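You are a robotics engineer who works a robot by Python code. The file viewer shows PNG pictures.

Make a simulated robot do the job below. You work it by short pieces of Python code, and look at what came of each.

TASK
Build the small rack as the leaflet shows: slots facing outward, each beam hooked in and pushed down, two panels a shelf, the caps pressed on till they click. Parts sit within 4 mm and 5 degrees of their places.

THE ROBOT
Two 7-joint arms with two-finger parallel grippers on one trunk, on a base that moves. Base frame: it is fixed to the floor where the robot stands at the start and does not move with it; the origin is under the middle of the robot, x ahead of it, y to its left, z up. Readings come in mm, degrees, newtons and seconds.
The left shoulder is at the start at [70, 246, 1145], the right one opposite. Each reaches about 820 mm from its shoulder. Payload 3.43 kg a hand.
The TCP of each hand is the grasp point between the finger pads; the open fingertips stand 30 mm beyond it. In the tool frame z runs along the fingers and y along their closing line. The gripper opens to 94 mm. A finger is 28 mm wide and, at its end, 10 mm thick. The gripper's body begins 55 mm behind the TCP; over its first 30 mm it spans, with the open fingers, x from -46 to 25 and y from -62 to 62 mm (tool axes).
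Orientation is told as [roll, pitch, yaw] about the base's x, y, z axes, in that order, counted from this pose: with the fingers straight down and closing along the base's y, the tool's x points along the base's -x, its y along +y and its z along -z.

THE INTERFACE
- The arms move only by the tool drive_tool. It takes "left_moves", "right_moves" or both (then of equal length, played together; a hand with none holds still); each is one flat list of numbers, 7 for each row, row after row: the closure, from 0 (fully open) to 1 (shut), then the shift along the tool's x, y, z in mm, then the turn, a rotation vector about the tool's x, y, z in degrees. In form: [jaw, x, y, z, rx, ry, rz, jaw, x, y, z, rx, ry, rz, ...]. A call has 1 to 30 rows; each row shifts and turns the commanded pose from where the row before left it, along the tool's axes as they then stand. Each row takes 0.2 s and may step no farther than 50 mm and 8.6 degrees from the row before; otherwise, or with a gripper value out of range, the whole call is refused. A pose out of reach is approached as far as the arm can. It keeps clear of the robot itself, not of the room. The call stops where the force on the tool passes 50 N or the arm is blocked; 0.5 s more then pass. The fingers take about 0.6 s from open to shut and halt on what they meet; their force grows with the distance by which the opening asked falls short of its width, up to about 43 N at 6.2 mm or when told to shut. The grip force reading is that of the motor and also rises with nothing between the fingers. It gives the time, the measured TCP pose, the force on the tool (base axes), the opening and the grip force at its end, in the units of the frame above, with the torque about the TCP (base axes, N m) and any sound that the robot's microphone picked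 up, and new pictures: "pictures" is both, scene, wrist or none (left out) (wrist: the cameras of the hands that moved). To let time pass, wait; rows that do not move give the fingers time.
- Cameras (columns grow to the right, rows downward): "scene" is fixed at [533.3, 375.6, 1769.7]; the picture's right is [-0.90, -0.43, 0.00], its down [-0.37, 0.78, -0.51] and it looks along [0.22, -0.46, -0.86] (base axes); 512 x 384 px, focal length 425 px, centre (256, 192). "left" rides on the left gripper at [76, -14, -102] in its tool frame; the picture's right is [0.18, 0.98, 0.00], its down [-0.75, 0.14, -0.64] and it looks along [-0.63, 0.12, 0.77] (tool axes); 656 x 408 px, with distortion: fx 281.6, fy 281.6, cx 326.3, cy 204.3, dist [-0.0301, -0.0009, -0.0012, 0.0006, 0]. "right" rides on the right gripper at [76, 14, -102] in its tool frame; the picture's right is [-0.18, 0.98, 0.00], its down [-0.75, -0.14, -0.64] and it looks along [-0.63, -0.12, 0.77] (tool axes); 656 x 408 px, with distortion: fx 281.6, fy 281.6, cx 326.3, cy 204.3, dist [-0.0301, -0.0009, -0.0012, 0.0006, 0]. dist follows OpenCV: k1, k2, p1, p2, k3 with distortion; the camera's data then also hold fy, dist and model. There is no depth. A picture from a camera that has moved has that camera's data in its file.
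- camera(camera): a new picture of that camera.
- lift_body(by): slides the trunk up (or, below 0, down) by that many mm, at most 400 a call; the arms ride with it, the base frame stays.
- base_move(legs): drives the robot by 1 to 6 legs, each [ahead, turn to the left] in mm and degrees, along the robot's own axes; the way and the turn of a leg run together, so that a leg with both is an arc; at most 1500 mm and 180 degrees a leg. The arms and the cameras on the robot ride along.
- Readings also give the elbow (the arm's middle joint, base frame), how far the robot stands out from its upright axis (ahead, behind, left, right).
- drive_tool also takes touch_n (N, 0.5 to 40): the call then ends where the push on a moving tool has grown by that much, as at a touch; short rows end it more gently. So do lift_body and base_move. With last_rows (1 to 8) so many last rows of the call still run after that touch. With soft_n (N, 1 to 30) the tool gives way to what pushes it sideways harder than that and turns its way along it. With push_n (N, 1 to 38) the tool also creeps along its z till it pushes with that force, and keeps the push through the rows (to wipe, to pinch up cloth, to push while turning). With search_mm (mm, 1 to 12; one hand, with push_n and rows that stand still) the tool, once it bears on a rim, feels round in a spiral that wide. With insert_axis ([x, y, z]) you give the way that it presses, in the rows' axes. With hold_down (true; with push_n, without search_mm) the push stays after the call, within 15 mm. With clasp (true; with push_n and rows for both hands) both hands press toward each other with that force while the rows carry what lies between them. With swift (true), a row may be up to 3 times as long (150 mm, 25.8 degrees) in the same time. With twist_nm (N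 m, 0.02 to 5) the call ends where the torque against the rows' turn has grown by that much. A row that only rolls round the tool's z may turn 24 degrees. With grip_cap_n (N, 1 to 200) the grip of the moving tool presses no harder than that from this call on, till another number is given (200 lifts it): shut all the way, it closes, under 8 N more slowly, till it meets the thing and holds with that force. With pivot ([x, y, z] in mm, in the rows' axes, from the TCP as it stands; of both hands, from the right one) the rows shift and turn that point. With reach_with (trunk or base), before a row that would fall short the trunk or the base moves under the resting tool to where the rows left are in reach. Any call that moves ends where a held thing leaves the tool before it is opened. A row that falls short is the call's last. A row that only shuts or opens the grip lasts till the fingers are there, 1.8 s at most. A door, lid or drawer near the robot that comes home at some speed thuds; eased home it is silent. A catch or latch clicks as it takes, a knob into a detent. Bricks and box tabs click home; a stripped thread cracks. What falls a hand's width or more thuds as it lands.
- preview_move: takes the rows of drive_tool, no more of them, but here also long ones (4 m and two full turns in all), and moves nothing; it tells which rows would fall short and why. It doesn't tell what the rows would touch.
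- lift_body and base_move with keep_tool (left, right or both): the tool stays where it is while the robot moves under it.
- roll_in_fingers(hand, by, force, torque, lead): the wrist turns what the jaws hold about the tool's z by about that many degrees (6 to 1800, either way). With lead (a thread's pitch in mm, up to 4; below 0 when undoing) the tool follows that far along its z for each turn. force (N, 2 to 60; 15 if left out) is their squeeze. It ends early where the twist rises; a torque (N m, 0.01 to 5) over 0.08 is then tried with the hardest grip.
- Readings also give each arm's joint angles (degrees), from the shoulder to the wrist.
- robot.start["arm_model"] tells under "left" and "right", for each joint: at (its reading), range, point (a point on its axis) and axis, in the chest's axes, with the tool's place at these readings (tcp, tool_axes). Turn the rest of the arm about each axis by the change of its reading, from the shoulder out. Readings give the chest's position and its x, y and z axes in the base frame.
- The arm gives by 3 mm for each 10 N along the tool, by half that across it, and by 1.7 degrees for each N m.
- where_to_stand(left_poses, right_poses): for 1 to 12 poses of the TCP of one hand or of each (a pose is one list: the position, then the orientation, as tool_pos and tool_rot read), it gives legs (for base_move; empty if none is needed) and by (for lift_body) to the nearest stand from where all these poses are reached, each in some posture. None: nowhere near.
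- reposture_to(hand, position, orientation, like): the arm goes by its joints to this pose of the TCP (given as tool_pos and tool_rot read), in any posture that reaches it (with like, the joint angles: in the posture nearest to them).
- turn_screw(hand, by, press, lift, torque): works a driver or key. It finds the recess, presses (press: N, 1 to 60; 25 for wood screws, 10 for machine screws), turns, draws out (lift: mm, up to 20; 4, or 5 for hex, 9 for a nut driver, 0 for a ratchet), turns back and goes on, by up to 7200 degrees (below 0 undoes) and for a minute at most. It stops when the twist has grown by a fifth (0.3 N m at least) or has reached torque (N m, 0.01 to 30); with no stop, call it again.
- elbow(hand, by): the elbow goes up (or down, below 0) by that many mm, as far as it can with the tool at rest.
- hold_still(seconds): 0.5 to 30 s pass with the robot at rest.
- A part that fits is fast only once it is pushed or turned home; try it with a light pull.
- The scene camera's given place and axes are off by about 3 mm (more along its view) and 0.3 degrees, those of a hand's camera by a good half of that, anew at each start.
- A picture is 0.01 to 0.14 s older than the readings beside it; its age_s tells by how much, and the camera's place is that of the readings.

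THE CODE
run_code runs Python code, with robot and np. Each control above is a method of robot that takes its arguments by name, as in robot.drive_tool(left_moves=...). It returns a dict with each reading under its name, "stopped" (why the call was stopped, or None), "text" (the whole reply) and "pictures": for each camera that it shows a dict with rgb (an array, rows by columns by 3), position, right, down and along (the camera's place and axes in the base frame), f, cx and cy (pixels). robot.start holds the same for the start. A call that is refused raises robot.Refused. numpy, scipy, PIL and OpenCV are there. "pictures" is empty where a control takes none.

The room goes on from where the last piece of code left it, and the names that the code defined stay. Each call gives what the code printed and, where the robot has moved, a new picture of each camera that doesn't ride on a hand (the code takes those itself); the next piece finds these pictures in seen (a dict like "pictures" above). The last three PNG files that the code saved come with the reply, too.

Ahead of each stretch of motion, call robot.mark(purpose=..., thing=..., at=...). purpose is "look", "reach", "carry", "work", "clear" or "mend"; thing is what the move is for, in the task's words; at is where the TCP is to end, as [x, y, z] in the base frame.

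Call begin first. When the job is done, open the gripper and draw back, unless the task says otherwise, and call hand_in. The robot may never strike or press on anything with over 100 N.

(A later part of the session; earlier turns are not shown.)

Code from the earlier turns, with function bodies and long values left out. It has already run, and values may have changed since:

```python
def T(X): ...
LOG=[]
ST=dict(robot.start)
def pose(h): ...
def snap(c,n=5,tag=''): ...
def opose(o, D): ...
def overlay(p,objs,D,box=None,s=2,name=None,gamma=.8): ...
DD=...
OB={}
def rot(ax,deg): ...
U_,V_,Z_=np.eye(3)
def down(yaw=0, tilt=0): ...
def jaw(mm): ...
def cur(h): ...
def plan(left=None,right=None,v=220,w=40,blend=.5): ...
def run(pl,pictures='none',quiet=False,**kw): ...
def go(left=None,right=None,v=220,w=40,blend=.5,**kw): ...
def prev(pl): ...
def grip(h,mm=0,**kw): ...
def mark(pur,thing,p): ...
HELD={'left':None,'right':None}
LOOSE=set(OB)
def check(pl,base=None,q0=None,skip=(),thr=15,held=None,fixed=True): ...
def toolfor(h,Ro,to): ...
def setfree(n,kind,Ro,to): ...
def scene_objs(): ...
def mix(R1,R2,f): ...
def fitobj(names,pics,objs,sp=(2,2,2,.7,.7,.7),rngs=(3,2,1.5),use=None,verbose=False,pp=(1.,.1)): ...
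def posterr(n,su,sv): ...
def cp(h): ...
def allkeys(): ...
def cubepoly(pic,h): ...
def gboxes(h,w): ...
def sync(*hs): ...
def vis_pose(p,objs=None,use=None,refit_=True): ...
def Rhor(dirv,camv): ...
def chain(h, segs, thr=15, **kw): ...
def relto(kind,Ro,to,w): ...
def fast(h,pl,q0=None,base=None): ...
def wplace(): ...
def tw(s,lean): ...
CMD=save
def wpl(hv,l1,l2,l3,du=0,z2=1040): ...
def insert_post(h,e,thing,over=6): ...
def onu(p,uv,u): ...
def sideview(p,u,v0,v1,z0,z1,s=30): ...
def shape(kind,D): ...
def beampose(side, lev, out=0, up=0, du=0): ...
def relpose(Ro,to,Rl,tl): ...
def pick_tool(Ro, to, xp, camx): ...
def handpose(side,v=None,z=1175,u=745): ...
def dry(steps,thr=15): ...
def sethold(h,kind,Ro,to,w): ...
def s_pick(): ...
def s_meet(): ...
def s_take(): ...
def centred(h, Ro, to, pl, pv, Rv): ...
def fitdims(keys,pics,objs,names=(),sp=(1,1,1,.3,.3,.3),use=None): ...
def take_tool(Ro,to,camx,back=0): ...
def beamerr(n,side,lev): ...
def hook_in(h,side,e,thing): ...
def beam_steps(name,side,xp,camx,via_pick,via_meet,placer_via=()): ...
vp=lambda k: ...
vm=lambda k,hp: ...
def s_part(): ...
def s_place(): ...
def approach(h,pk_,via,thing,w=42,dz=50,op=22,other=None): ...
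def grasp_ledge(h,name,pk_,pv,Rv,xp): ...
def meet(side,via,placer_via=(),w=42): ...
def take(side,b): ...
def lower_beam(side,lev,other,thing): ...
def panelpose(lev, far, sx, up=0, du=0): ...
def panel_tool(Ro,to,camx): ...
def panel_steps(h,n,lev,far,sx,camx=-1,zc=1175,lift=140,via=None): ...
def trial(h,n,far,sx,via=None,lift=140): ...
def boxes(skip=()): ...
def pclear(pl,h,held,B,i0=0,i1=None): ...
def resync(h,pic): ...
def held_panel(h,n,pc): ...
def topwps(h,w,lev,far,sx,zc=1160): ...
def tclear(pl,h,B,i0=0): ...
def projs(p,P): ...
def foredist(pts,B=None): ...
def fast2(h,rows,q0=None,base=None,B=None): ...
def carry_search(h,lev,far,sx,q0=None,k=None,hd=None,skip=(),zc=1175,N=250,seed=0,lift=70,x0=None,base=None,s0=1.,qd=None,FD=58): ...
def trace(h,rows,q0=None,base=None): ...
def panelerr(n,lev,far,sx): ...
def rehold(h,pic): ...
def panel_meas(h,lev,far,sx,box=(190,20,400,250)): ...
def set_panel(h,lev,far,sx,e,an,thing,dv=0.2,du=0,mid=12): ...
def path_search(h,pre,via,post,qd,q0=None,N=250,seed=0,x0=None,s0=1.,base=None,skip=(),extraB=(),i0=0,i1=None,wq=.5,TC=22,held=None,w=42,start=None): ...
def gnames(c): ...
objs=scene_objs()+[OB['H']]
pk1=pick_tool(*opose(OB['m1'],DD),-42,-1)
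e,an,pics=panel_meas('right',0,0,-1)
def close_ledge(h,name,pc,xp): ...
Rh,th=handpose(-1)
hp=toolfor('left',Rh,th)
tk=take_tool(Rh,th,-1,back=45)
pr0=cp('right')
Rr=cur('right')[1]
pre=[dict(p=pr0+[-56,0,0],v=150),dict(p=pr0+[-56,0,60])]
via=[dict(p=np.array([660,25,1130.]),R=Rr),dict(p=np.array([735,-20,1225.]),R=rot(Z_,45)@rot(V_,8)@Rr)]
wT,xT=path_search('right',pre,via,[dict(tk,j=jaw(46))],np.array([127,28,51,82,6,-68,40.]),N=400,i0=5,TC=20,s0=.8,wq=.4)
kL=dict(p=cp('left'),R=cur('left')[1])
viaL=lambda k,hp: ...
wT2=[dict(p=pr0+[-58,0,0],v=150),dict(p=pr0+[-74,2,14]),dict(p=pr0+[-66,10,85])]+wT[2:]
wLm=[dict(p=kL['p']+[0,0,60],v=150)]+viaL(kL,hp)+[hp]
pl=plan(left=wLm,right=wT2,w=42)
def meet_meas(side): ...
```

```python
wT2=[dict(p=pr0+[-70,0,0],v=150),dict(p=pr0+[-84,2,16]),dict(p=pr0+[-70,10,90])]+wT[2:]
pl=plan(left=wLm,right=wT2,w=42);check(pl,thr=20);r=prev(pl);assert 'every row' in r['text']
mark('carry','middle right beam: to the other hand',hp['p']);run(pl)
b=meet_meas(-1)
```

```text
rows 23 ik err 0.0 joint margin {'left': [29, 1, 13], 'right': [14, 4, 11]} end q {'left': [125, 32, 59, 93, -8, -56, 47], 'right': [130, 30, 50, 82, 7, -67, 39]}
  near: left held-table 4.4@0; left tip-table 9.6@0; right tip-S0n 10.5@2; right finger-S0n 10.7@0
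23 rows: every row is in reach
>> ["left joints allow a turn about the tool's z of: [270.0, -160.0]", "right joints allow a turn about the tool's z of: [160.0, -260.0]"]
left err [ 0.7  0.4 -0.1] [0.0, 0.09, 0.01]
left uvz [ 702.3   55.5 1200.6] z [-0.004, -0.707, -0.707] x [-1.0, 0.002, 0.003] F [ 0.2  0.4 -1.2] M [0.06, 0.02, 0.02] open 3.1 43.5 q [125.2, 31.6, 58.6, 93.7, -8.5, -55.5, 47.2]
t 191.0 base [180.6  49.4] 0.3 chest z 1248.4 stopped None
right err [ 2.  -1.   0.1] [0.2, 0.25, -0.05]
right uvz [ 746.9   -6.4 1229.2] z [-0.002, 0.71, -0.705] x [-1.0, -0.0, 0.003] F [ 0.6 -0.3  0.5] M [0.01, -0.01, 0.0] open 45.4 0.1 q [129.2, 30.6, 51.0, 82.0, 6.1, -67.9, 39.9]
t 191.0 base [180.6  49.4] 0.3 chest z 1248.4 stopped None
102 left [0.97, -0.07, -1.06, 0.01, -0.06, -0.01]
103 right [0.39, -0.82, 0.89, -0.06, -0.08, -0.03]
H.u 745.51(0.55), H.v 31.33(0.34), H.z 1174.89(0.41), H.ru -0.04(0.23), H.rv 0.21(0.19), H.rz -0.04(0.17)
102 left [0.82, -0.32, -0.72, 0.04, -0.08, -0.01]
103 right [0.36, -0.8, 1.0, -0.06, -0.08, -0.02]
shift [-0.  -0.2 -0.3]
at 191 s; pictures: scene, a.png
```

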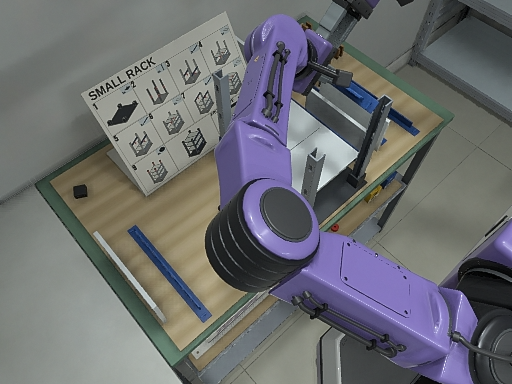

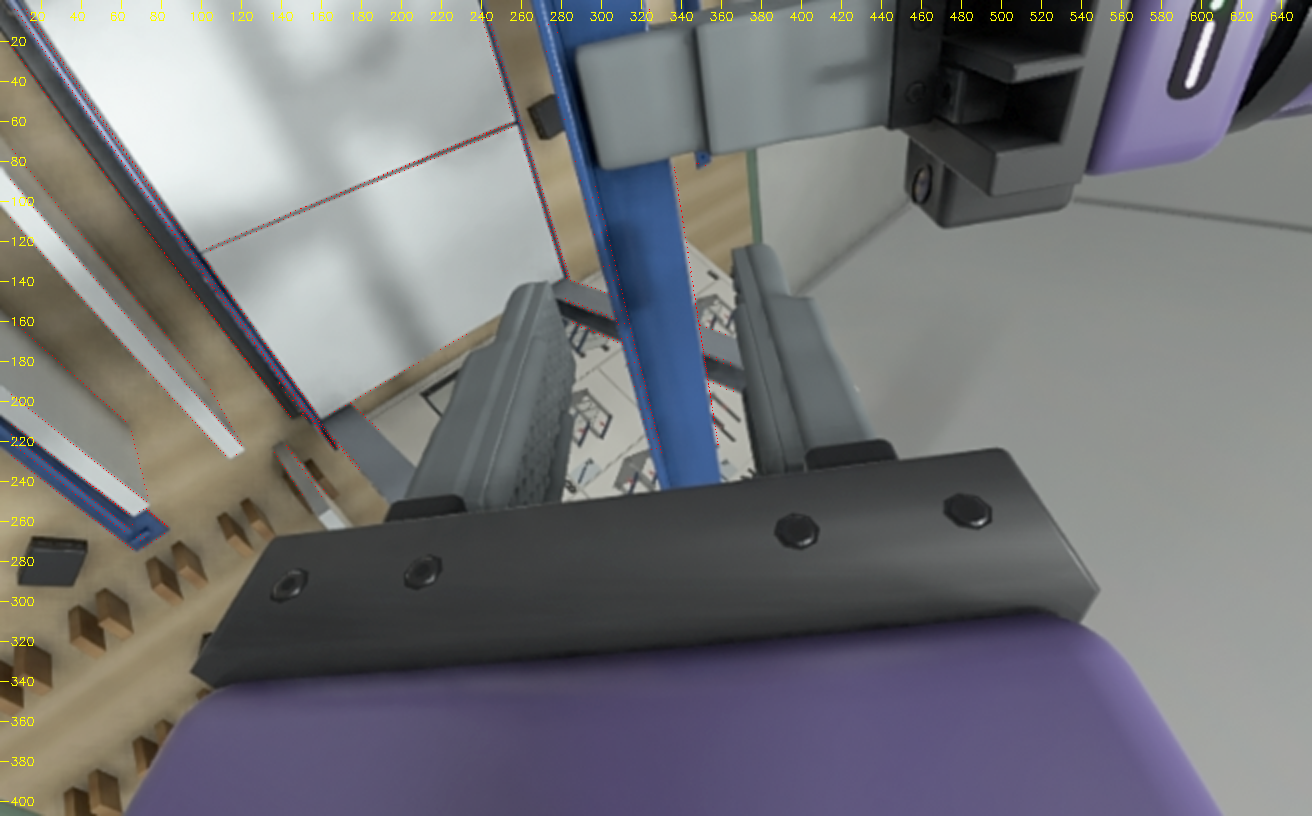

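```python
take(-1,b)
Rh1,th1=handpose(1);tkL=take_tool(Rh1,th1,1,back=45);print(tkL['p'],cp('left'))
e,an,pics=lower_beam(-1,1,[dict(p=cp('left')+[0,25,20]),dict(tkL,j=jaw(46))],'middle right beam')
```

```text
>> ["right joints allow a turn about the tool's z of: [160.0, -260.0]"]
right err [ 1.1 -1.   1. ] [-0.35, -0.15, -0.17]
right uvz [ 746.6   25.7 1198.2] z [0.002, 0.702, -0.712] x [-1.0, 0.002, -0.002] F [ 0.1 -0.7  0.5] M [-0.02, 0.02, 0.01] open 45.4 0.0 q [126.5, 26.8, 50.8, 83.1, 4.2, -61.1, 37.6]
t 192.2 base [180.7  49.3] 0.3 chest z 1248.4 stopped None
right grip 24.2 42.8 F [-1.6  0.6  0.7] stopped None
other hand F [ 0.3 -0.2 -0.8]
105 right [-0.53, 0.17, -0.24, 0.01, 0.03, -0.06]
[  0.2 -12.5  20.2]
>> ["left joints allow a turn about the tool's z of: [270.0, -160.0]"]
[ 745.   117.4 1229.1] [ 701.6   77.7 1223.3]
rows 13 ik err 0.0 joint margin {'left': [40, 1, 4], 'right': [29, 2, 12]} end q {'left': [124, 34, 59, 82, -2, -70, 45], 'right': [123, 6, 30, 78, -18, -64, 53]}
  near: right held-PNR 3.5@9; right held-PFR 3.7@10; left tip-right_finger 15.4@0; right finger-left_tip 15.5@0; left tip-right_tip 18.0@0; right tip-left_tip 18.0@0; left tip-right_held 18.5@0; right held-left_tip 18.5@0
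13 rows: every row is in reach
>> ["left joints allow a turn about the tool's z of: [260.0, -160.0]", "right joints allow a turn about the tool's z of: [140.0, -260.0]"]
left err [ 1.  -0.8 -1.4] [0.3, -0.15, -0.05]
left uvz [ 746.   116.6 1227.7] z [0.001, -0.703, -0.711] x [-1.0, 0.0, -0.002] F [-0.2 -0.2  0.6] M [0.0, -0.01, -0.01] open 45.3 0.1 q [124.8, 34.1, 58.3, 82.5, -1.8, -70.1, 45.0]
t 197.5 base [180.6  49.4] 0.3 chest z 1248.8 stopped None
right err [-0.3 -0.  -0.3] [0.1, -0.03, 0.33]
right uvz [ 753.4  -55.2 1021.2] z [0.003, 0.002, -1.0] x [-1.0, -0.007, -0.003] F [ 0.4 -0.2 -0.3] M [-0.01, 0.03, 0.01] open 24.2 42.6 q [122.8, 5.4, 30.0, 78.6, -17.5, -63.6, 52.2]
t 197.5 base [180.6  49.4] 0.3 chest z 1248.8 stopped None
106 right [-0.23, -0.7, 0.28, -0.03, 0.03, -0.03]
107 left [0.41, -0.44, -0.78, 0.03, 0.0, 0.06]
H near hook [-0.01, -10.01, 10.32] far hook [-0.01, -8.92, 10.13] rot [0.07, 0.04, 0.22]
H.u 754.17(0.69), H.v -67.09(0.23), H.z 999.87(0.49), H.ru -0.06(0.38), H.rv -0.15(0.30), H.rz -0.00(0.19)
107 left [0.36, -0.46, -0.69, 0.03, 0.0, 0.06]
106 right [-0.21, -0.67, 0.32, -0.03, 0.03, -0.03]
H near hook [0.61, -9.92, 9.29] far hook [0.6, -8.83, 9.82] rot [0.01, -0.11, 0.22]
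at 198 s; pictures: scene, a.png, b.png
```

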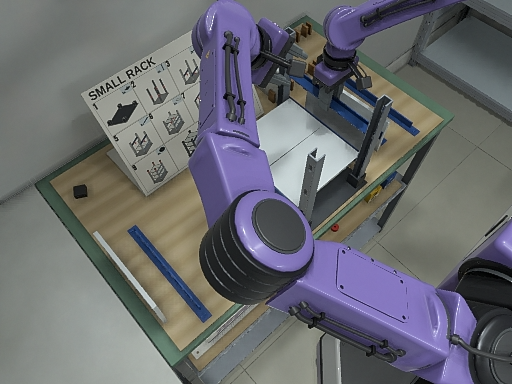

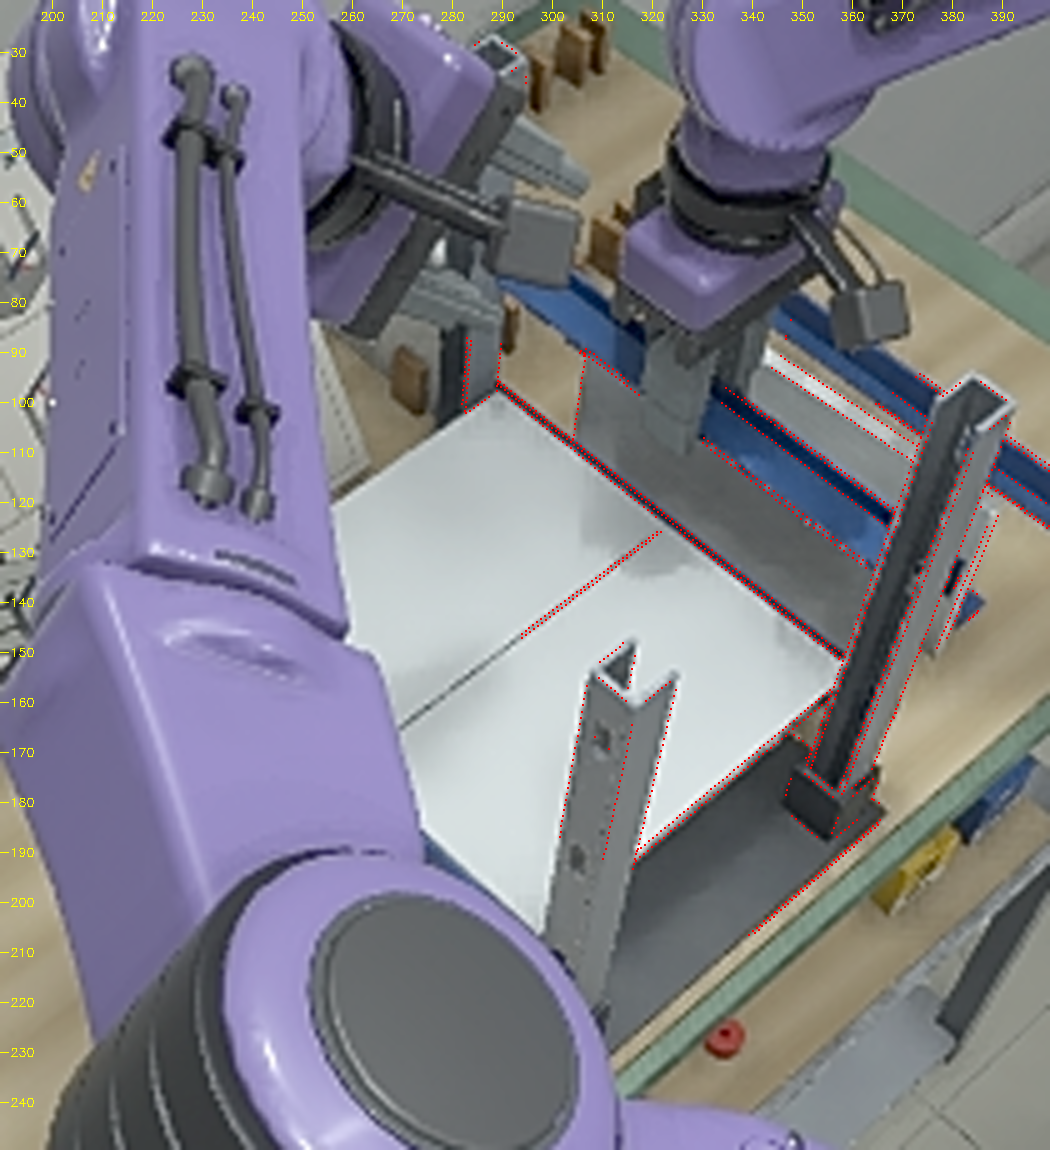

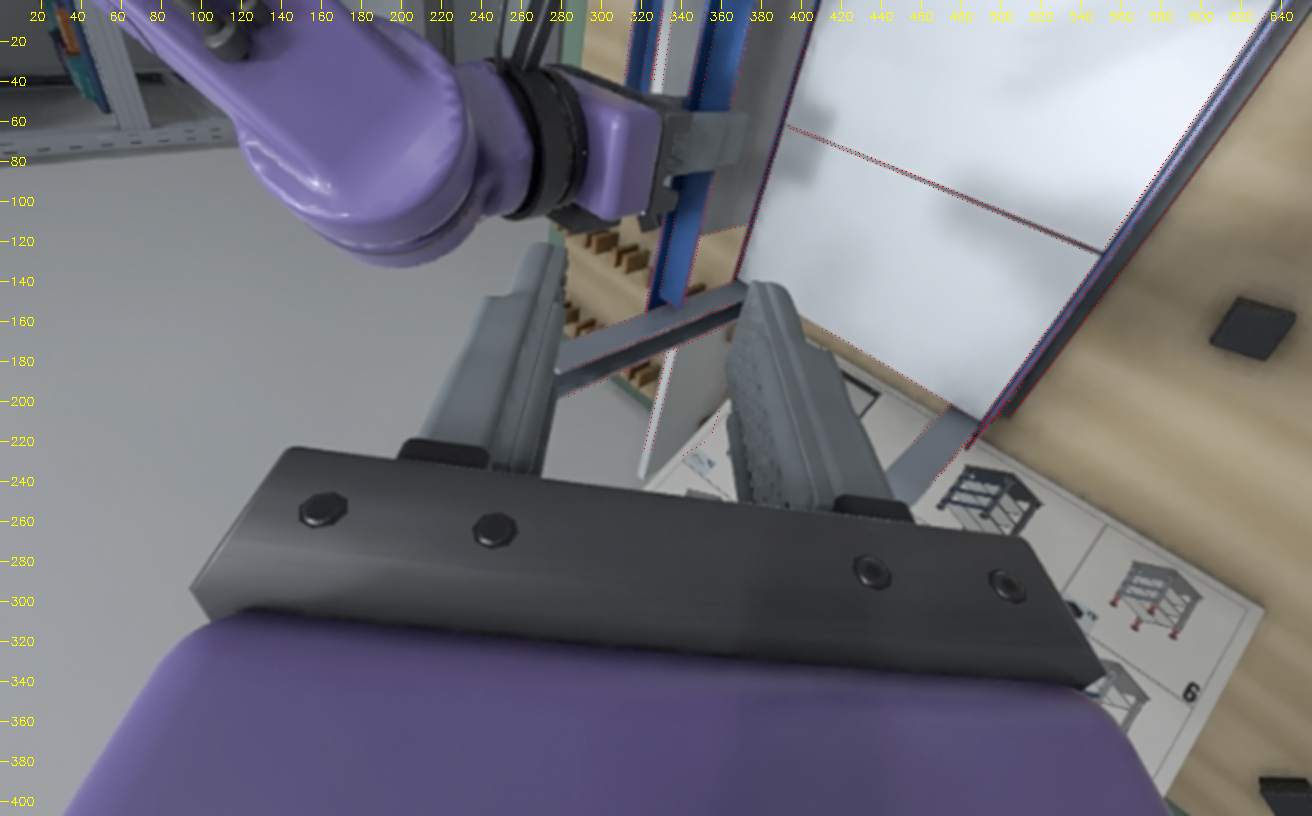

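```python
def beam_meas(h,side,lev,show_=True):
    o='right' if h=='left' else 'left';s=snap('scene',8);q=snap(h);p=snap(o)
    fitobj([],[q,p],scene_objs(),pp=(.7,.07));pv,Rv=vis_pose(q,refit_=False)
    setfree('H','beam',Rv@HELD[h]['R'],pv+Rv@HELD[h]['t']);objs=scene_objs()+[OB['H']];beamerr('H',side,lev)
    fitobj(['H'],[s,p,q],objs,sp=(1.2,1,1,.4,.4,.4),rngs=(2,1.5),pp=(.7,.07));e,a=beamerr('H',side,lev)
    if show_: overlay(s,objs,DD,(190,20,400,250),5,name='a.png',gamma=.7)
    return e,a
r=hook_in('right',-1,[0.2,e[1]-.3,10.3],'middle right beam');e,an=beam_meas('right',-1,1)
```

```text
>> ["right joints allow a turn about the tool's z of: [140.0, -260.0]"]
right err [ 0.4 -0.9  0.2] [-0.0, 0.07, 0.03]
right uvz [ 753.9  -44.  1023.4] z [0.002, 0.0, -1.0] x [-1.0, -0.002, -0.002] F [-0.1 -2.6  0.5] M [-0.11, 0.01, -0.15] open 24.2 43.5 q [122.7, 3.8, 30.4, 77.6, -16.6, -64.2, 53.3]
t 199.1 base [180.7  49.3] 0.3 chest z 1249.5 stopped None
travel [ 0.5 11.3  2.2] wanted [-0.2, np.float64(9.670670172521202), 1.6999999999999993]
110 right [0.48, -0.13, 0.4, -0.02, -0.01, -0.04]
111 left [0.31, -0.63, -0.84, 0.04, -0.01, 0.06]
H near hook [-0.23, 1.27, 11.83] far hook [-0.23, 1.23, 11.77] rot [0.0, 0.01, -0.01]
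H.u 753.63(0.70), H.v -56.70(0.22), H.z 1001.59(0.48), H.ru -0.03(0.37), H.rv -0.12(0.30), H.rz -0.02(0.19)
111 left [0.28, -0.63, -0.85, 0.04, -0.01, 0.06]
110 right [0.49, -0.1, 0.4, -0.03, -0.01, -0.04]
H near hook [0.08, 1.09, 11.01] far hook [0.08, 0.94, 11.55] rot [-0.03, -0.11, -0.03]
at 199 s; pictures: scene, a.png
```

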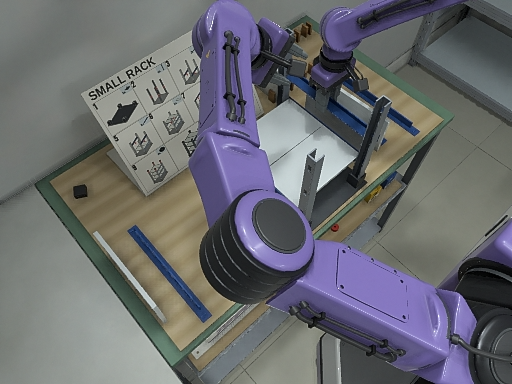

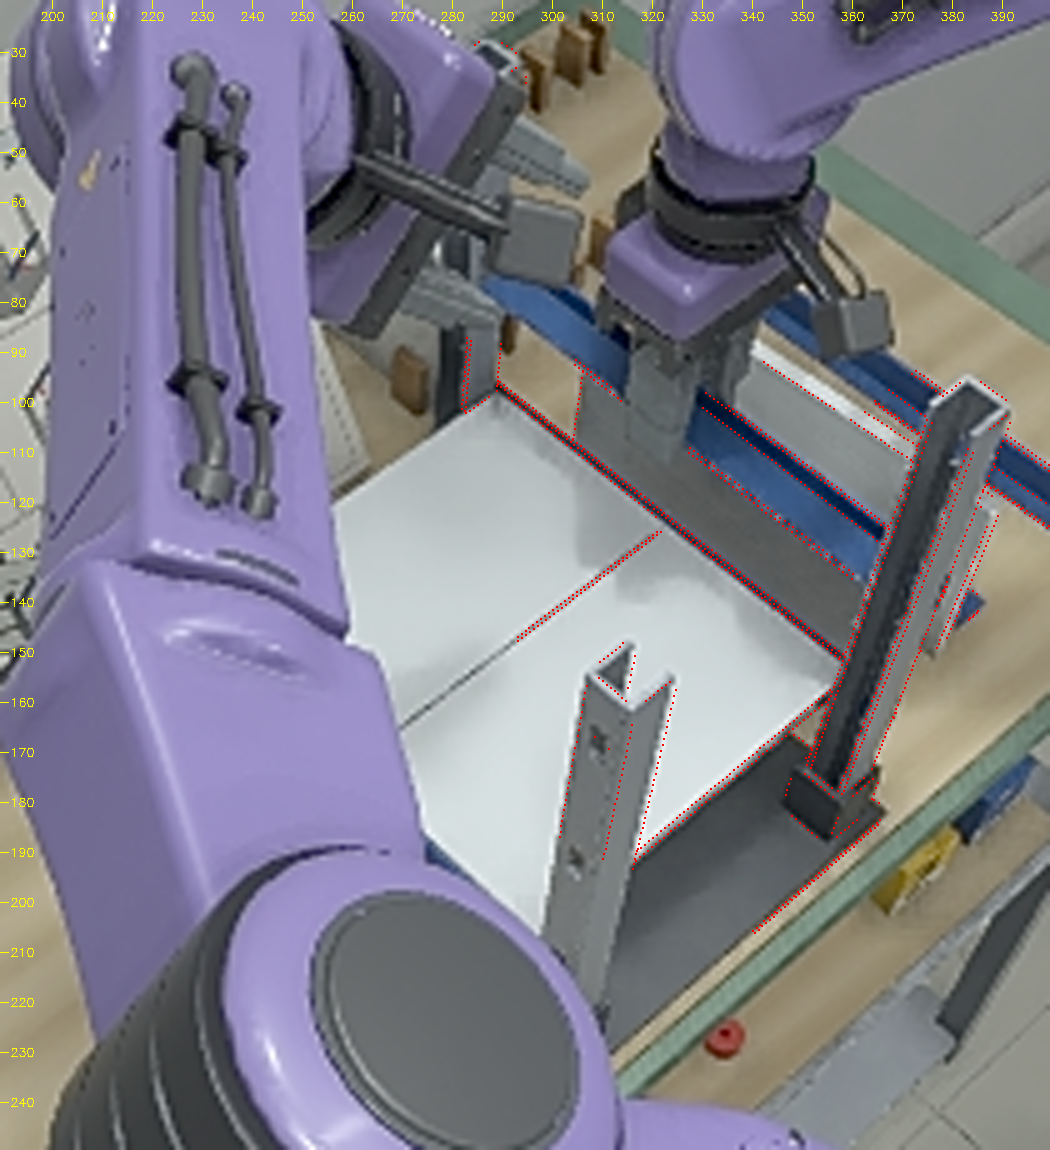

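```python
def push_pull(h,side,lev,thing,h0,pull=7):
    m0=T(pose(h)[0]);p0=cp(h);dz=-(h0+10)
    mark('work',thing+': push down',p0+[0,side*1,dz])
    go(**{h:[dict(p=p0+[0,side*.8,-2],t=.2),dict(p=p0+[0,side*.8,dz],v=22)]},blend=.01,quiet=True)
    d=T(pose(h)[0])-m0;F=T(ST[h+'_wrist_force']);print('pushed',d,'F',F,ST['stopped'])
    e,a=beam_meas(h,side,lev,False)
    if not(e[2]<3 and F[2]>12): print('NOT SEATED?');return False
    m1=T(pose(h)[0]);p1=p0+[0,0,d[2]+.5]
    mark('work',thing+': light pull to check',p1+[0,side*pull,0])
    go(**{h:[dict(p=p1+[0,side*2,0],t=.4),dict(p=p1+[0,side*(2+pull),0],v=20)]},blend=.01,quiet=True)
    print('pulled',T(pose(h)[0])-m1,'F',T(ST[h+'_wrist_force']));e,a=beam_meas(h,side,lev);return e
e=push_pull('right',-1,1,'middle right beam',11.5)
```

```text
>> ["right joints allow a turn about the tool's z of: [140.0, -250.0]"]
pushed [ -0.5   1.  -11.2] F [ 0.8 -3.6 21.7] None
113 right [0.05, 0.27, -0.2, -0.02, 0.01, -0.04]
114 left [0.01, -0.7, -0.51, 0.01, -0.0, 0.01]
H near hook [-0.52, 0.66, 0.75] far hook [-0.53, 1.26, 1.07] rot [-0.26, -0.06, 0.12]
H.u 753.28(0.85), H.v -56.98(0.24), H.z 990.78(0.49), H.ru -0.02(0.37), H.rv -0.04(0.31), H.rz -0.04(0.22)
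114 left [-0.02, -0.67, -0.48, 0.01, -0.01, 0.0]
113 right [0.07, 0.3, -0.19, -0.03, 0.02, -0.04]
H near hook [-0.27, 0.53, 0.19] far hook [-0.27, 0.93, 0.72] rot [-0.28, -0.11, 0.08]
>> ["right joints allow a turn about the tool's z of: [140.0, -250.0]"]
pulled [-0.  -5.4 -1.6] F [-0.2  3.  -0.2]
116 right [-0.47, 0.16, 0.43, -0.02, 0.01, -0.04]
117 left [0.17, -0.19, -0.68, 0.03, -0.01, -0.01]
H near hook [0.03, -3.57, 0.03] far hook [0.03, -3.69, 0.49] rot [0.26, -0.1, -0.02]
H.u 753.97(0.76), H.v -61.46(0.23), H.z 990.40(0.48), H.ru -0.04(0.37), H.rv 0.01(0.30), H.rz 0.07(0.20)
117 left [0.14, -0.23, -0.72, 0.03, -0.01, -0.01]
116 right [-0.45, 0.16, 0.43, -0.02, 0.01, -0.03]
H near hook [0.42, -3.87, -0.1] far hook [0.42, -3.62, 0.3] rot [0.23, -0.08, 0.05]
at 202 s; pictures: scene, a.png
```

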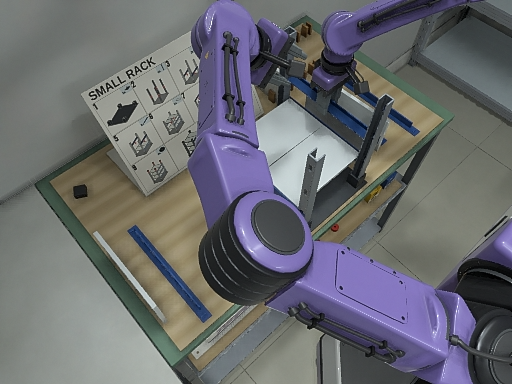

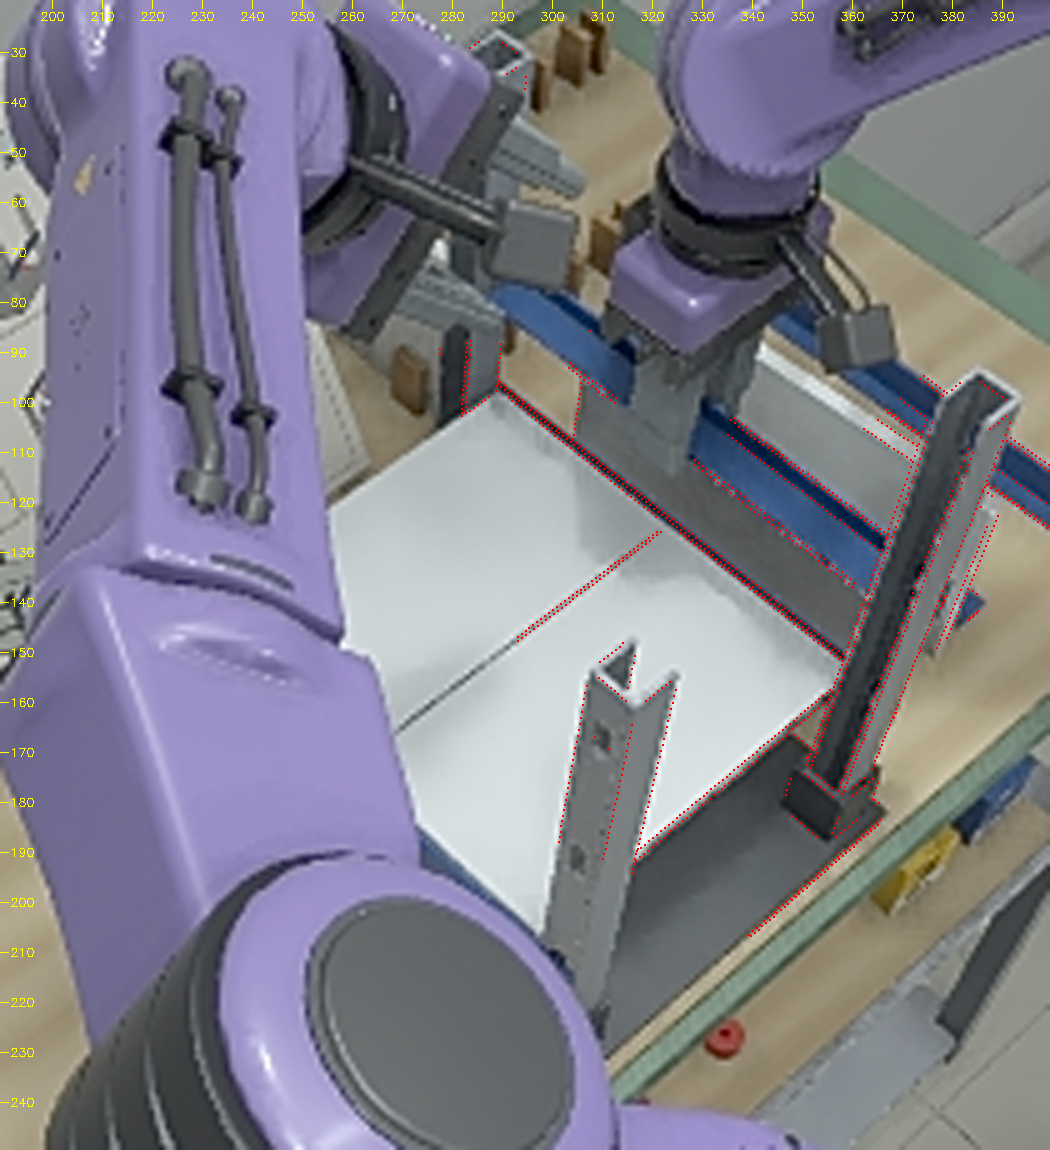

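```python
def let_go(h,side,lev,name,thing,e):
    p0=cp(h)+[0,-e[1]-side*1.3,0];mark('clear',thing+': let go',p0+[0,0,70])
    go(**{h:[dict(p=p0,t=.2),dict(j=jaw(40),t=.4)]},blend=.01,quiet=True);print(T(ST[h+'_wrist_force']),ST[h+'_opening'])
    HELD[h]=None;setfree(name,'beam',*beampose(side,lev,up=.8));LOOSE.add(name)
let_go('right',-1,1,'R1b','middle right beam',e)
```

```text
>> ["right joints allow a turn about the tool's z of: [140.0, -260.0]"]
[ 0.3 -0.8 -0.1] 38.4
at 203 s; pictures: scene
```

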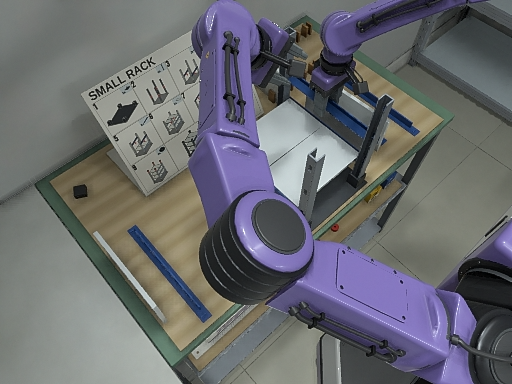

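```python
pk5=pick_tool(*opose(OB['m5'],DD),-42,1);print(pk5['p'],T(pk5['R'][:,0]),DD['m5.a'])
pr0=cp('right')
vp5=[dict(p=pr0+[0,0,62],v=150),dict(p=(745,-135,1075),R=down(30)),dict(p=(722,-255,1020),R=down(118),j=jaw(22)),dict(pk5,p=pk5['p']+[0,0,110])]
vm5=lambda k,hp:[dict(p=(715,-305,1030),R=down(170)),dict(p=(760,-255,1185),R=down(90)),dict(p=(785,-120,1220),R=mix(down(0),hp['R'],.3))]
def hold5():
    sethold('right','beam',*opose(OB['m5'],DD),3);LOOSE.discard('m5')
def meet5():
    hp=toolfor('right',*handpose(1));k=dict(p=cp('right'),R=cur('right')[1])
    return dict(right=[dict(p=k['p']+[0,0,60],v=150)]+vm5(k,hp)+[hp],w=42,name='meet')
dry([dict(right=vp5+[dict(pk5,p=pk5['p']+[0,0,50])],w=42,name='reach'),dict(right=[pk5]),hold5,meet5],thr=28)
```

```text
[ 711.  -302.1  845.3] [1. 0. 0.] 0.17000174782957012
reach rows 28 ik err 0.0 joint margin {'right': [27, 2, 0]} end q {'right': [98, 53, 51, 86, -63, -68, -133]}
  near: right tip-R1b 5.9@0; right finger-R1b 11.4@0; right cam-PNR 25.9@0
 rows 4 ik err 0.0 joint margin {'right': [36, 7, 3]} end q {'right': [91, 49, 51, 80, -65, -62, -136]}
  near: right tip-m5 3.0@3; right tip-table 5.0@3; right finger-m5 9.4@3; right finger-table 27.0@3
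meet rows 32 ik err 0.0 joint margin {'right': [34, 1, 25]} end q {'right': [124, 14, 45, 67, 19, -67, 33]}
  near: right held-table 6.4@0; right tip-table 11.4@0; left tip-right_finger 13.9@31; right finger-left_tip 13.9@31; left tip-right_tip 20.2@31; right tip-left_tip 20.2@31; right held-c4 21.5@0; left tip-right_held 23.4@31; right held-left_tip 23.4@31
at 203 s; pictures: none, as the robot has not moved
```

```python
pc,pv,Rv=approach('right',pk5,vp5,'middle left beam')
objs=scene_objs();fitobj(['m5'],[pc,snap('scene')],objs,sp=(1,1,.4),pp=(.7,.07),rngs=(2,1.5));pv,Rv=vis_pose(pc,refit_=False);overlay(pc,objs,DD,name='a.png')
pk5=pick_tool(*opose(OB['m5'],DD),-42,1);print(T(pv)-pk5['p'])
```

```text
rows 28 ik err 0.0 joint margin {'right': [27, 2, 0]} end q {'right': [98, 53, 51, 86, -63, -68, -133]}
  near: right tip-R1b 5.9@0; right finger-R1b 11.4@0
28 rows: every row is in reach
>> ["right joints allow a turn about the tool's z of: [360.0, -40.0]"]
right err [ 2.2 -0.5 -1.2] [0.2, 0.4, 0.23]
right uvz [ 713.1 -302.6  894.1] z [-0.007, 0.003, -1.0] x [1.0, 0.007, -0.007] F [ 1.1  0.3 -0.4] M [-0.01, 0.01, -0.05] open 22.1 0.1 q [97.7, 52.6, 50.7, 84.6, -62.0, -67.9, -133.9]
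t 208.7 base [180.7  49.3] 0.3 chest z 1251.6 stopped None
118 right [-0.37, -0.62, 0.55, -0.03, 0.03, 0.01]
vis [ 1.6 -0.6 -1.6] [0.2, 0.39, 0.04]
Traceback (most recent call last):
  File "code129", line 2, in <module>
    objs=scene_objs();fitobj(['m5'],[pc,snap('scene')],objs,sp=(1,1,.4),pp=(.7,.07),rngs=(2,1.5));pv,Rv=vis_pose(pc,refit_=False);overlay(pc,objs,DD,name='a.png')
                      ~~~~~~^^^^^^^^^^^^^^^^^^^^^^^^^^^^^^^^^^^^^^^^^^^^^^^^^^^^^^^^^^^^^^^^^^^^^
  File "code32", line 16, in fitobj
    ss=sp if OB[n].get('free') else(sp[0],sp[1],sp[5])
                                                ~~^^^
IndexError: tuple index out of range
at 209 s; pictures: scene
```

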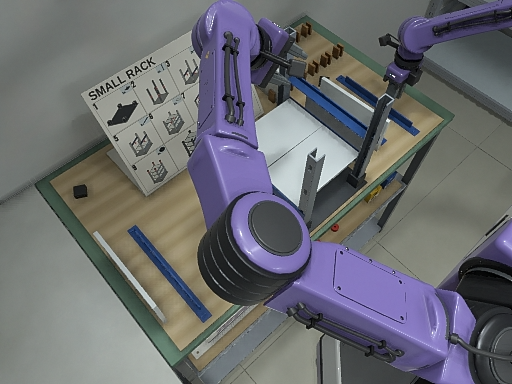

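```python
objs=scene_objs();fitobj(['m5'],[pc,snap('scene')],objs,sp=(1,1,1,.4,.4,.4),pp=(.7,.07),rngs=(2,1.5));pv,Rv=vis_pose(pc,refit_=False);overlay(pc,objs,DD,name='a.png')
pk5=pick_tool(*opose(OB['m5'],DD),-42,1);print(T(pv)-pk5['p'])
assert abs(T(pv)-pk5['p'])[:2].max()<4
grasp_ledge('right','m5',pk5,pv,Rv,-42)
hp=toolfor('right',*handpose(1));k=dict(p=cp('right'),R=cur('right')[1])
wM=[dict(p=k['p']+[0,0,70],v=200),dict(p=(715,-310,1020),R=down(155)),dict(p=(760,-255,1185),R=down(85)),dict(p=(785,-120,1220),R=mix(down(0),hp['R'],.3)),hp]
pl=plan(right=wM,w=42.5);check(pl,thr=35);r=prev(pl)
```

```text
m5.u 752.97(1.00), m5.v -300.51(0.20), m5.a 0.14(0.14)
118 right [-0.46, -0.2, 0.4, -0.03, 0.03, 0.02]
[ 1.3 -0.7 48.2]
>> ["right joints allow a turn about the tool's z of: [360.0, -40.0]"]
right err [-0.4  1.1  1.6] [0.1, 0.2, 0.16]
right uvz [ 710.5 -300.6  846.9] z [-0.003, 0.002, -1.0] x [1.0, 0.005, -0.003] F [-0.5 -0.1 -0.1] M [-0.04, -0.02, 0.01] open 22.1 0.0 q [90.8, 49.5, 51.4, 79.9, -64.4, -62.1, -136.2]
t 210.1 base [180.7  49.3] 0.3 chest z 1249.5 stopped None
121 right [0.14, -0.22, 0.39, 0.01, -0.01, -0.0]
at grip [0.1 0.5 0.4]
right grip 2.9 42.7 F [-1.6 -0.9  0.3] stopped None
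rows 30 ik err 0.0 joint margin {'right': [34, 1, 22]} end q {'right': [124, 14, 46, 67, 17, -66, 34]}
  near: right held-table 8.4@0; right tip-table 13.7@0; left tip-right_finger 19.3@29; right finger-left_tip 19.3@29; right held-c4 20.1@0; left tip-right_held 23.4@29; right held-left_tip 23.4@29; left tip-right_tip 26.8@29; right tip-left_tip 26.8@29
30 rows: every row is in reach
at 211 s; pictures: scene, a.png
```

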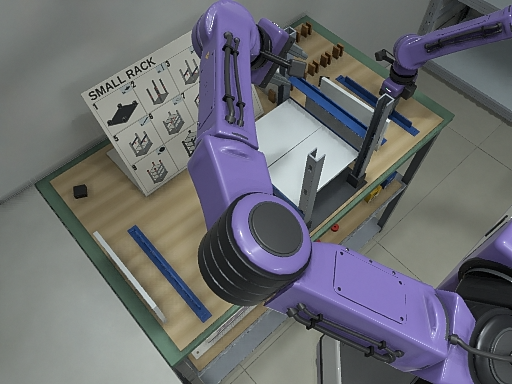

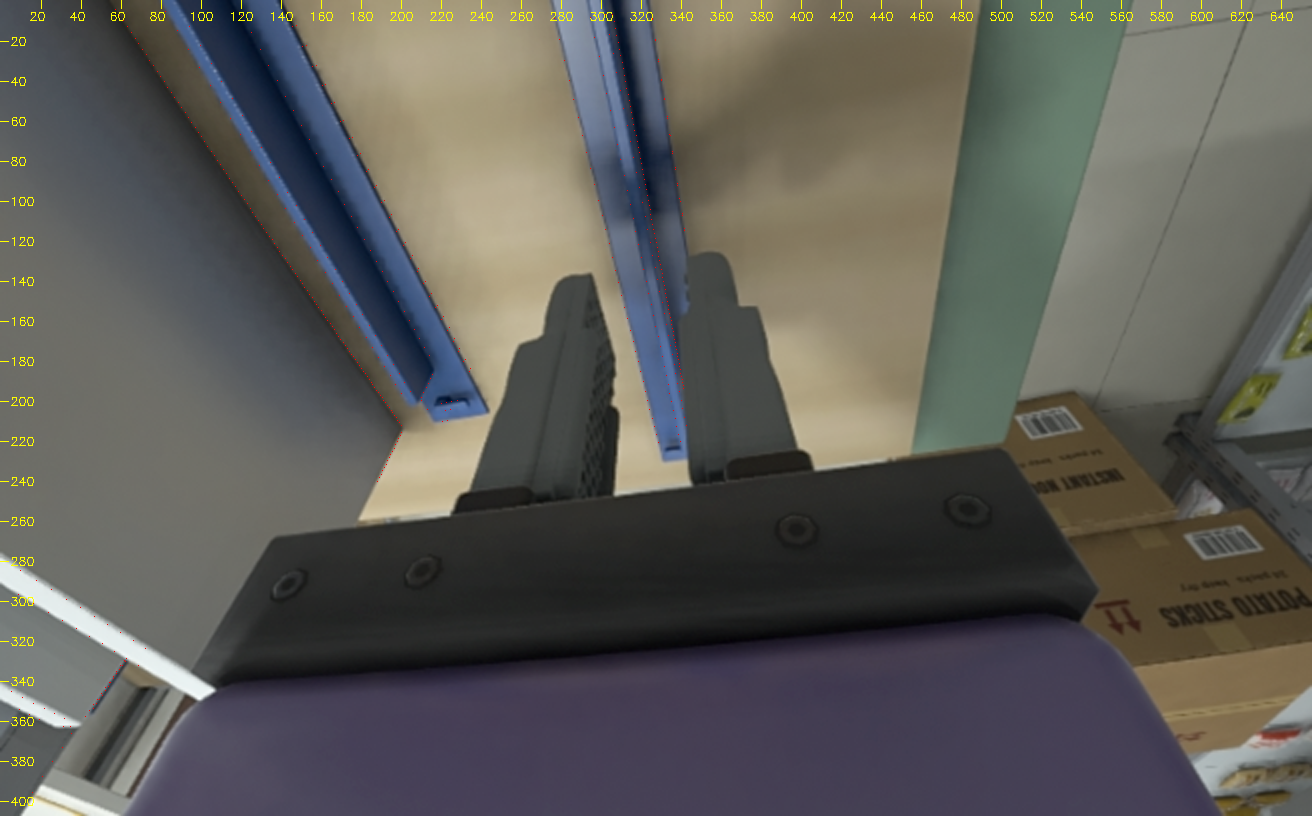

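```python
mark('carry','middle left beam: to the other hand',hp['p']);run(pl);b=meet_meas(1)
```

```text
>> ["right joints allow a turn about the tool's z of: [150.0, -240.0]"]
right err [-4.1  1.5  0.5] [-0.2, -0.18, 0.12]
right uvz [ 782.8   58.3 1201.3] z [0.006, 0.705, -0.71] x [-1.0, 0.002, -0.007] F [ 0.6 -0.2 -1. ] M [-0.04, -0.05, 0.0] open 2.9 42.8 q [124.5, 14.9, 46.3, 68.8, 15.9, -65.1, 33.8]
t 217.0 base [180.7  49.3] 0.3 chest z 1249.4 stopped None
122 right [-1.22, -0.38, -0.03, 0.01, 0.08, -0.01]
123 left [0.71, 0.08, 0.39, -0.0, -0.05, 0.03]
H.u 740.76(0.60), H.v 81.87(0.29), H.z 1175.49(0.36), H.ru 0.02(0.21), H.rv 0.02(0.19), H.rz 0.08(0.16)
122 right [-1.26, -0.47, -0.03, 0.01, 0.07, -0.01]
123 left [0.86, 0.09, -0.02, 0.0, -0.05, 0.03]
shift [-0.2 -0.  -0.3]
at 217 s; pictures: scene, a.png
```

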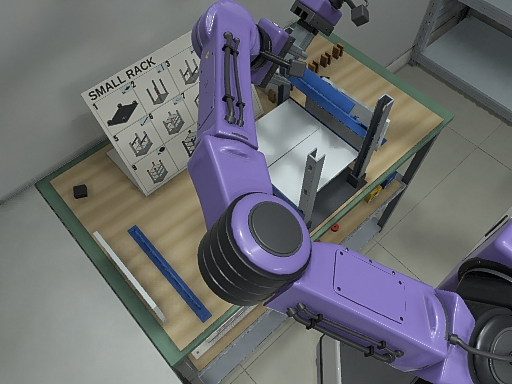

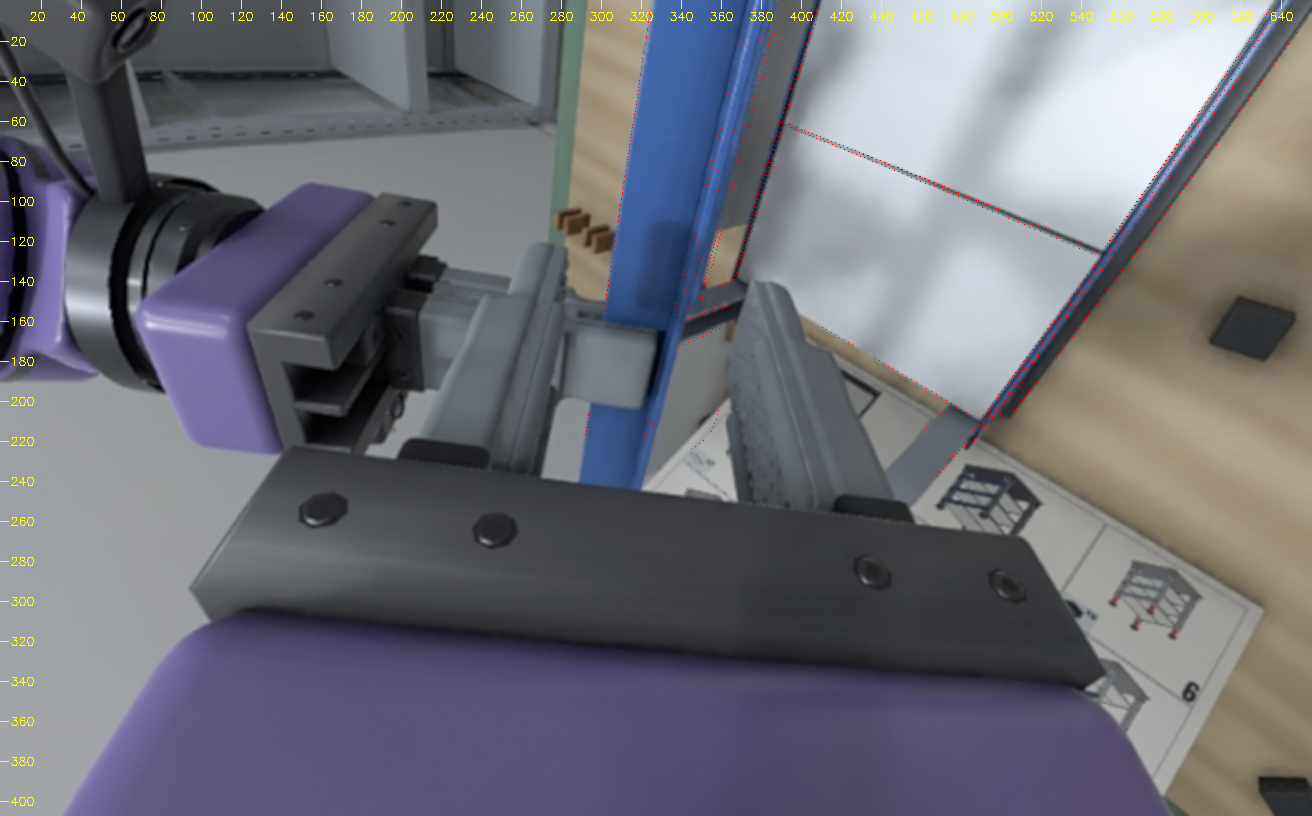

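```python
take(1,b)
e,an,pics=lower_beam(1,1,[dict(p=cp('right')+[0,-30,15]),dict(p=(768,-135,1185),R=rot(U_,40)@down(0),j=jaw(34))],'middle left beam')
for n,su,sv in[('PFL',1,1),('PNL',-1,1),('PFR',1,-1),('PNR',-1,-1)]: posterr(n,su,sv)
```

```text
>> ["left joints allow a turn about the tool's z of: [260.0, -160.0]"]
left err [-0.1 -0.4 -1.6] [-0.17, 0.1, -0.01]
left uvz [ 740.6   86.2 1196.1] z [0.001, -0.712, -0.702] x [-1.0, -0.002, 0.0] F [-0.6  0.7  0. ] M [0.05, 0.02, -0.01] open 45.3 0.0 q [121.2, 32.0, 59.3, 84.7, -5.4, -62.8, 43.5]
t 218.3 base [180.7  49.3] 0.3 chest z 1249.4 stopped None
left grip 24.2 43.0 F [-0.1  2.3  0.2] stopped None
other hand F [ 1.5 -2.1  0.1]
125 left [0.28, -0.42, -0.09, -0.01, -0.01, 0.0]
[ 1.  12.5 17.9]
>> ["right joints allow a turn about the tool's z of: [150.0, -250.0]"]
rows 14 ik err 0.0 joint margin {'left': [35, 2, 12], 'right': [39, 1, 13]} end q {'left': [118, 12, 38, 78, -28, -69, 59], 'right': [131, 36, 37, 77, 11, -78, 29]}
  near: left held-PNL 3.0@8; left held-PFL 4.0@13; left finger-right_tip 15.8@0; right tip-left_finger 15.8@0; left tip-right_tip 18.9@0; right tip-left_tip 18.9@0; right tip-left_held 19.2@0; left held-right_tip 19.3@0
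14 rows: every row is in reach
>> ["left joints allow a turn about the tool's z of: [260.0, -150.0]", "right joints allow a turn about the tool's z of: [170.0, -230.0]"]
left err [-0.9  1.2 -1.6] [-0.3, -0.08, -0.07]
left uvz [ 753.4  169.  1017.6] z [-0.002, -0.005, -1.0] x [-1.0, -0.0, 0.002] F [ 0.3 -0.9  0.4] M [0.02, 0.01, -0.02] open 24.2 43.2 q [118.6, 12.6, 38.3, 78.9, -28.2, -68.5, 58.8]
t 224.5 base [180.7  49.3] 0.3 chest z 1249.5 stopped None
right err [-5.1 -0.3 -0.7] [0.3, -0.2, -0.1]
right uvz [ 762.9 -135.3 1184.3] z [0.004, 0.647, -0.763] x [-1.0, 0.002, -0.003] F [-0.3 -1.2 -0.4] M [0.0, 0.02, 0.02] open 33.2 0.1 q [131.7, 37.3, 37.4, 78.8, 10.1, -77.0, 29.0]
t 224.5 base [180.7  49.3] 0.3 chest z 1249.5 stopped None
126 left [0.53, 0.01, -1.0, 0.03, 0.01, -0.06]
127 right [-0.47, -0.46, 0.85, -0.01, 0.01, -0.03]
H near hook [-0.49, 11.09, 9.79] far hook [-0.49, 10.68, 10.36] rot [-0.31, -0.12, -0.08]
H.u 753.31(0.73), H.v 180.98(0.25), H.z 1000.19(0.43), H.ru 0.03(0.37), H.rv -0.15(0.25), H.rz -0.23(0.15)
127 right [-0.41, -0.61, 0.92, 0.01, 0.01, -0.04]
126 left [0.45, -0.19, -1.04, 0.04, 0.01, -0.05]
H near hook [0.05, 11.43, 9.24] far hook [0.05, 9.9, 10.53] rot [-0.28, -0.26, -0.31]
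PFL foot offset [0.28, -0.59, -0.66] tilt [-0.06, 0.09, -0.34]
PNL foot offset [0.01, -0.01, 0.04] tilt [0.05, 0.07, 0.08]
PFR foot offset [0.24, 0.14, 0.07] tilt [-0.17, 0.03, 0.17]
PNR foot offset [0.02, 0.21, -0.29] tilt [-0.36, -0.04, 0.01]
at 225 s; pictures: scene, a.png, b.png
```

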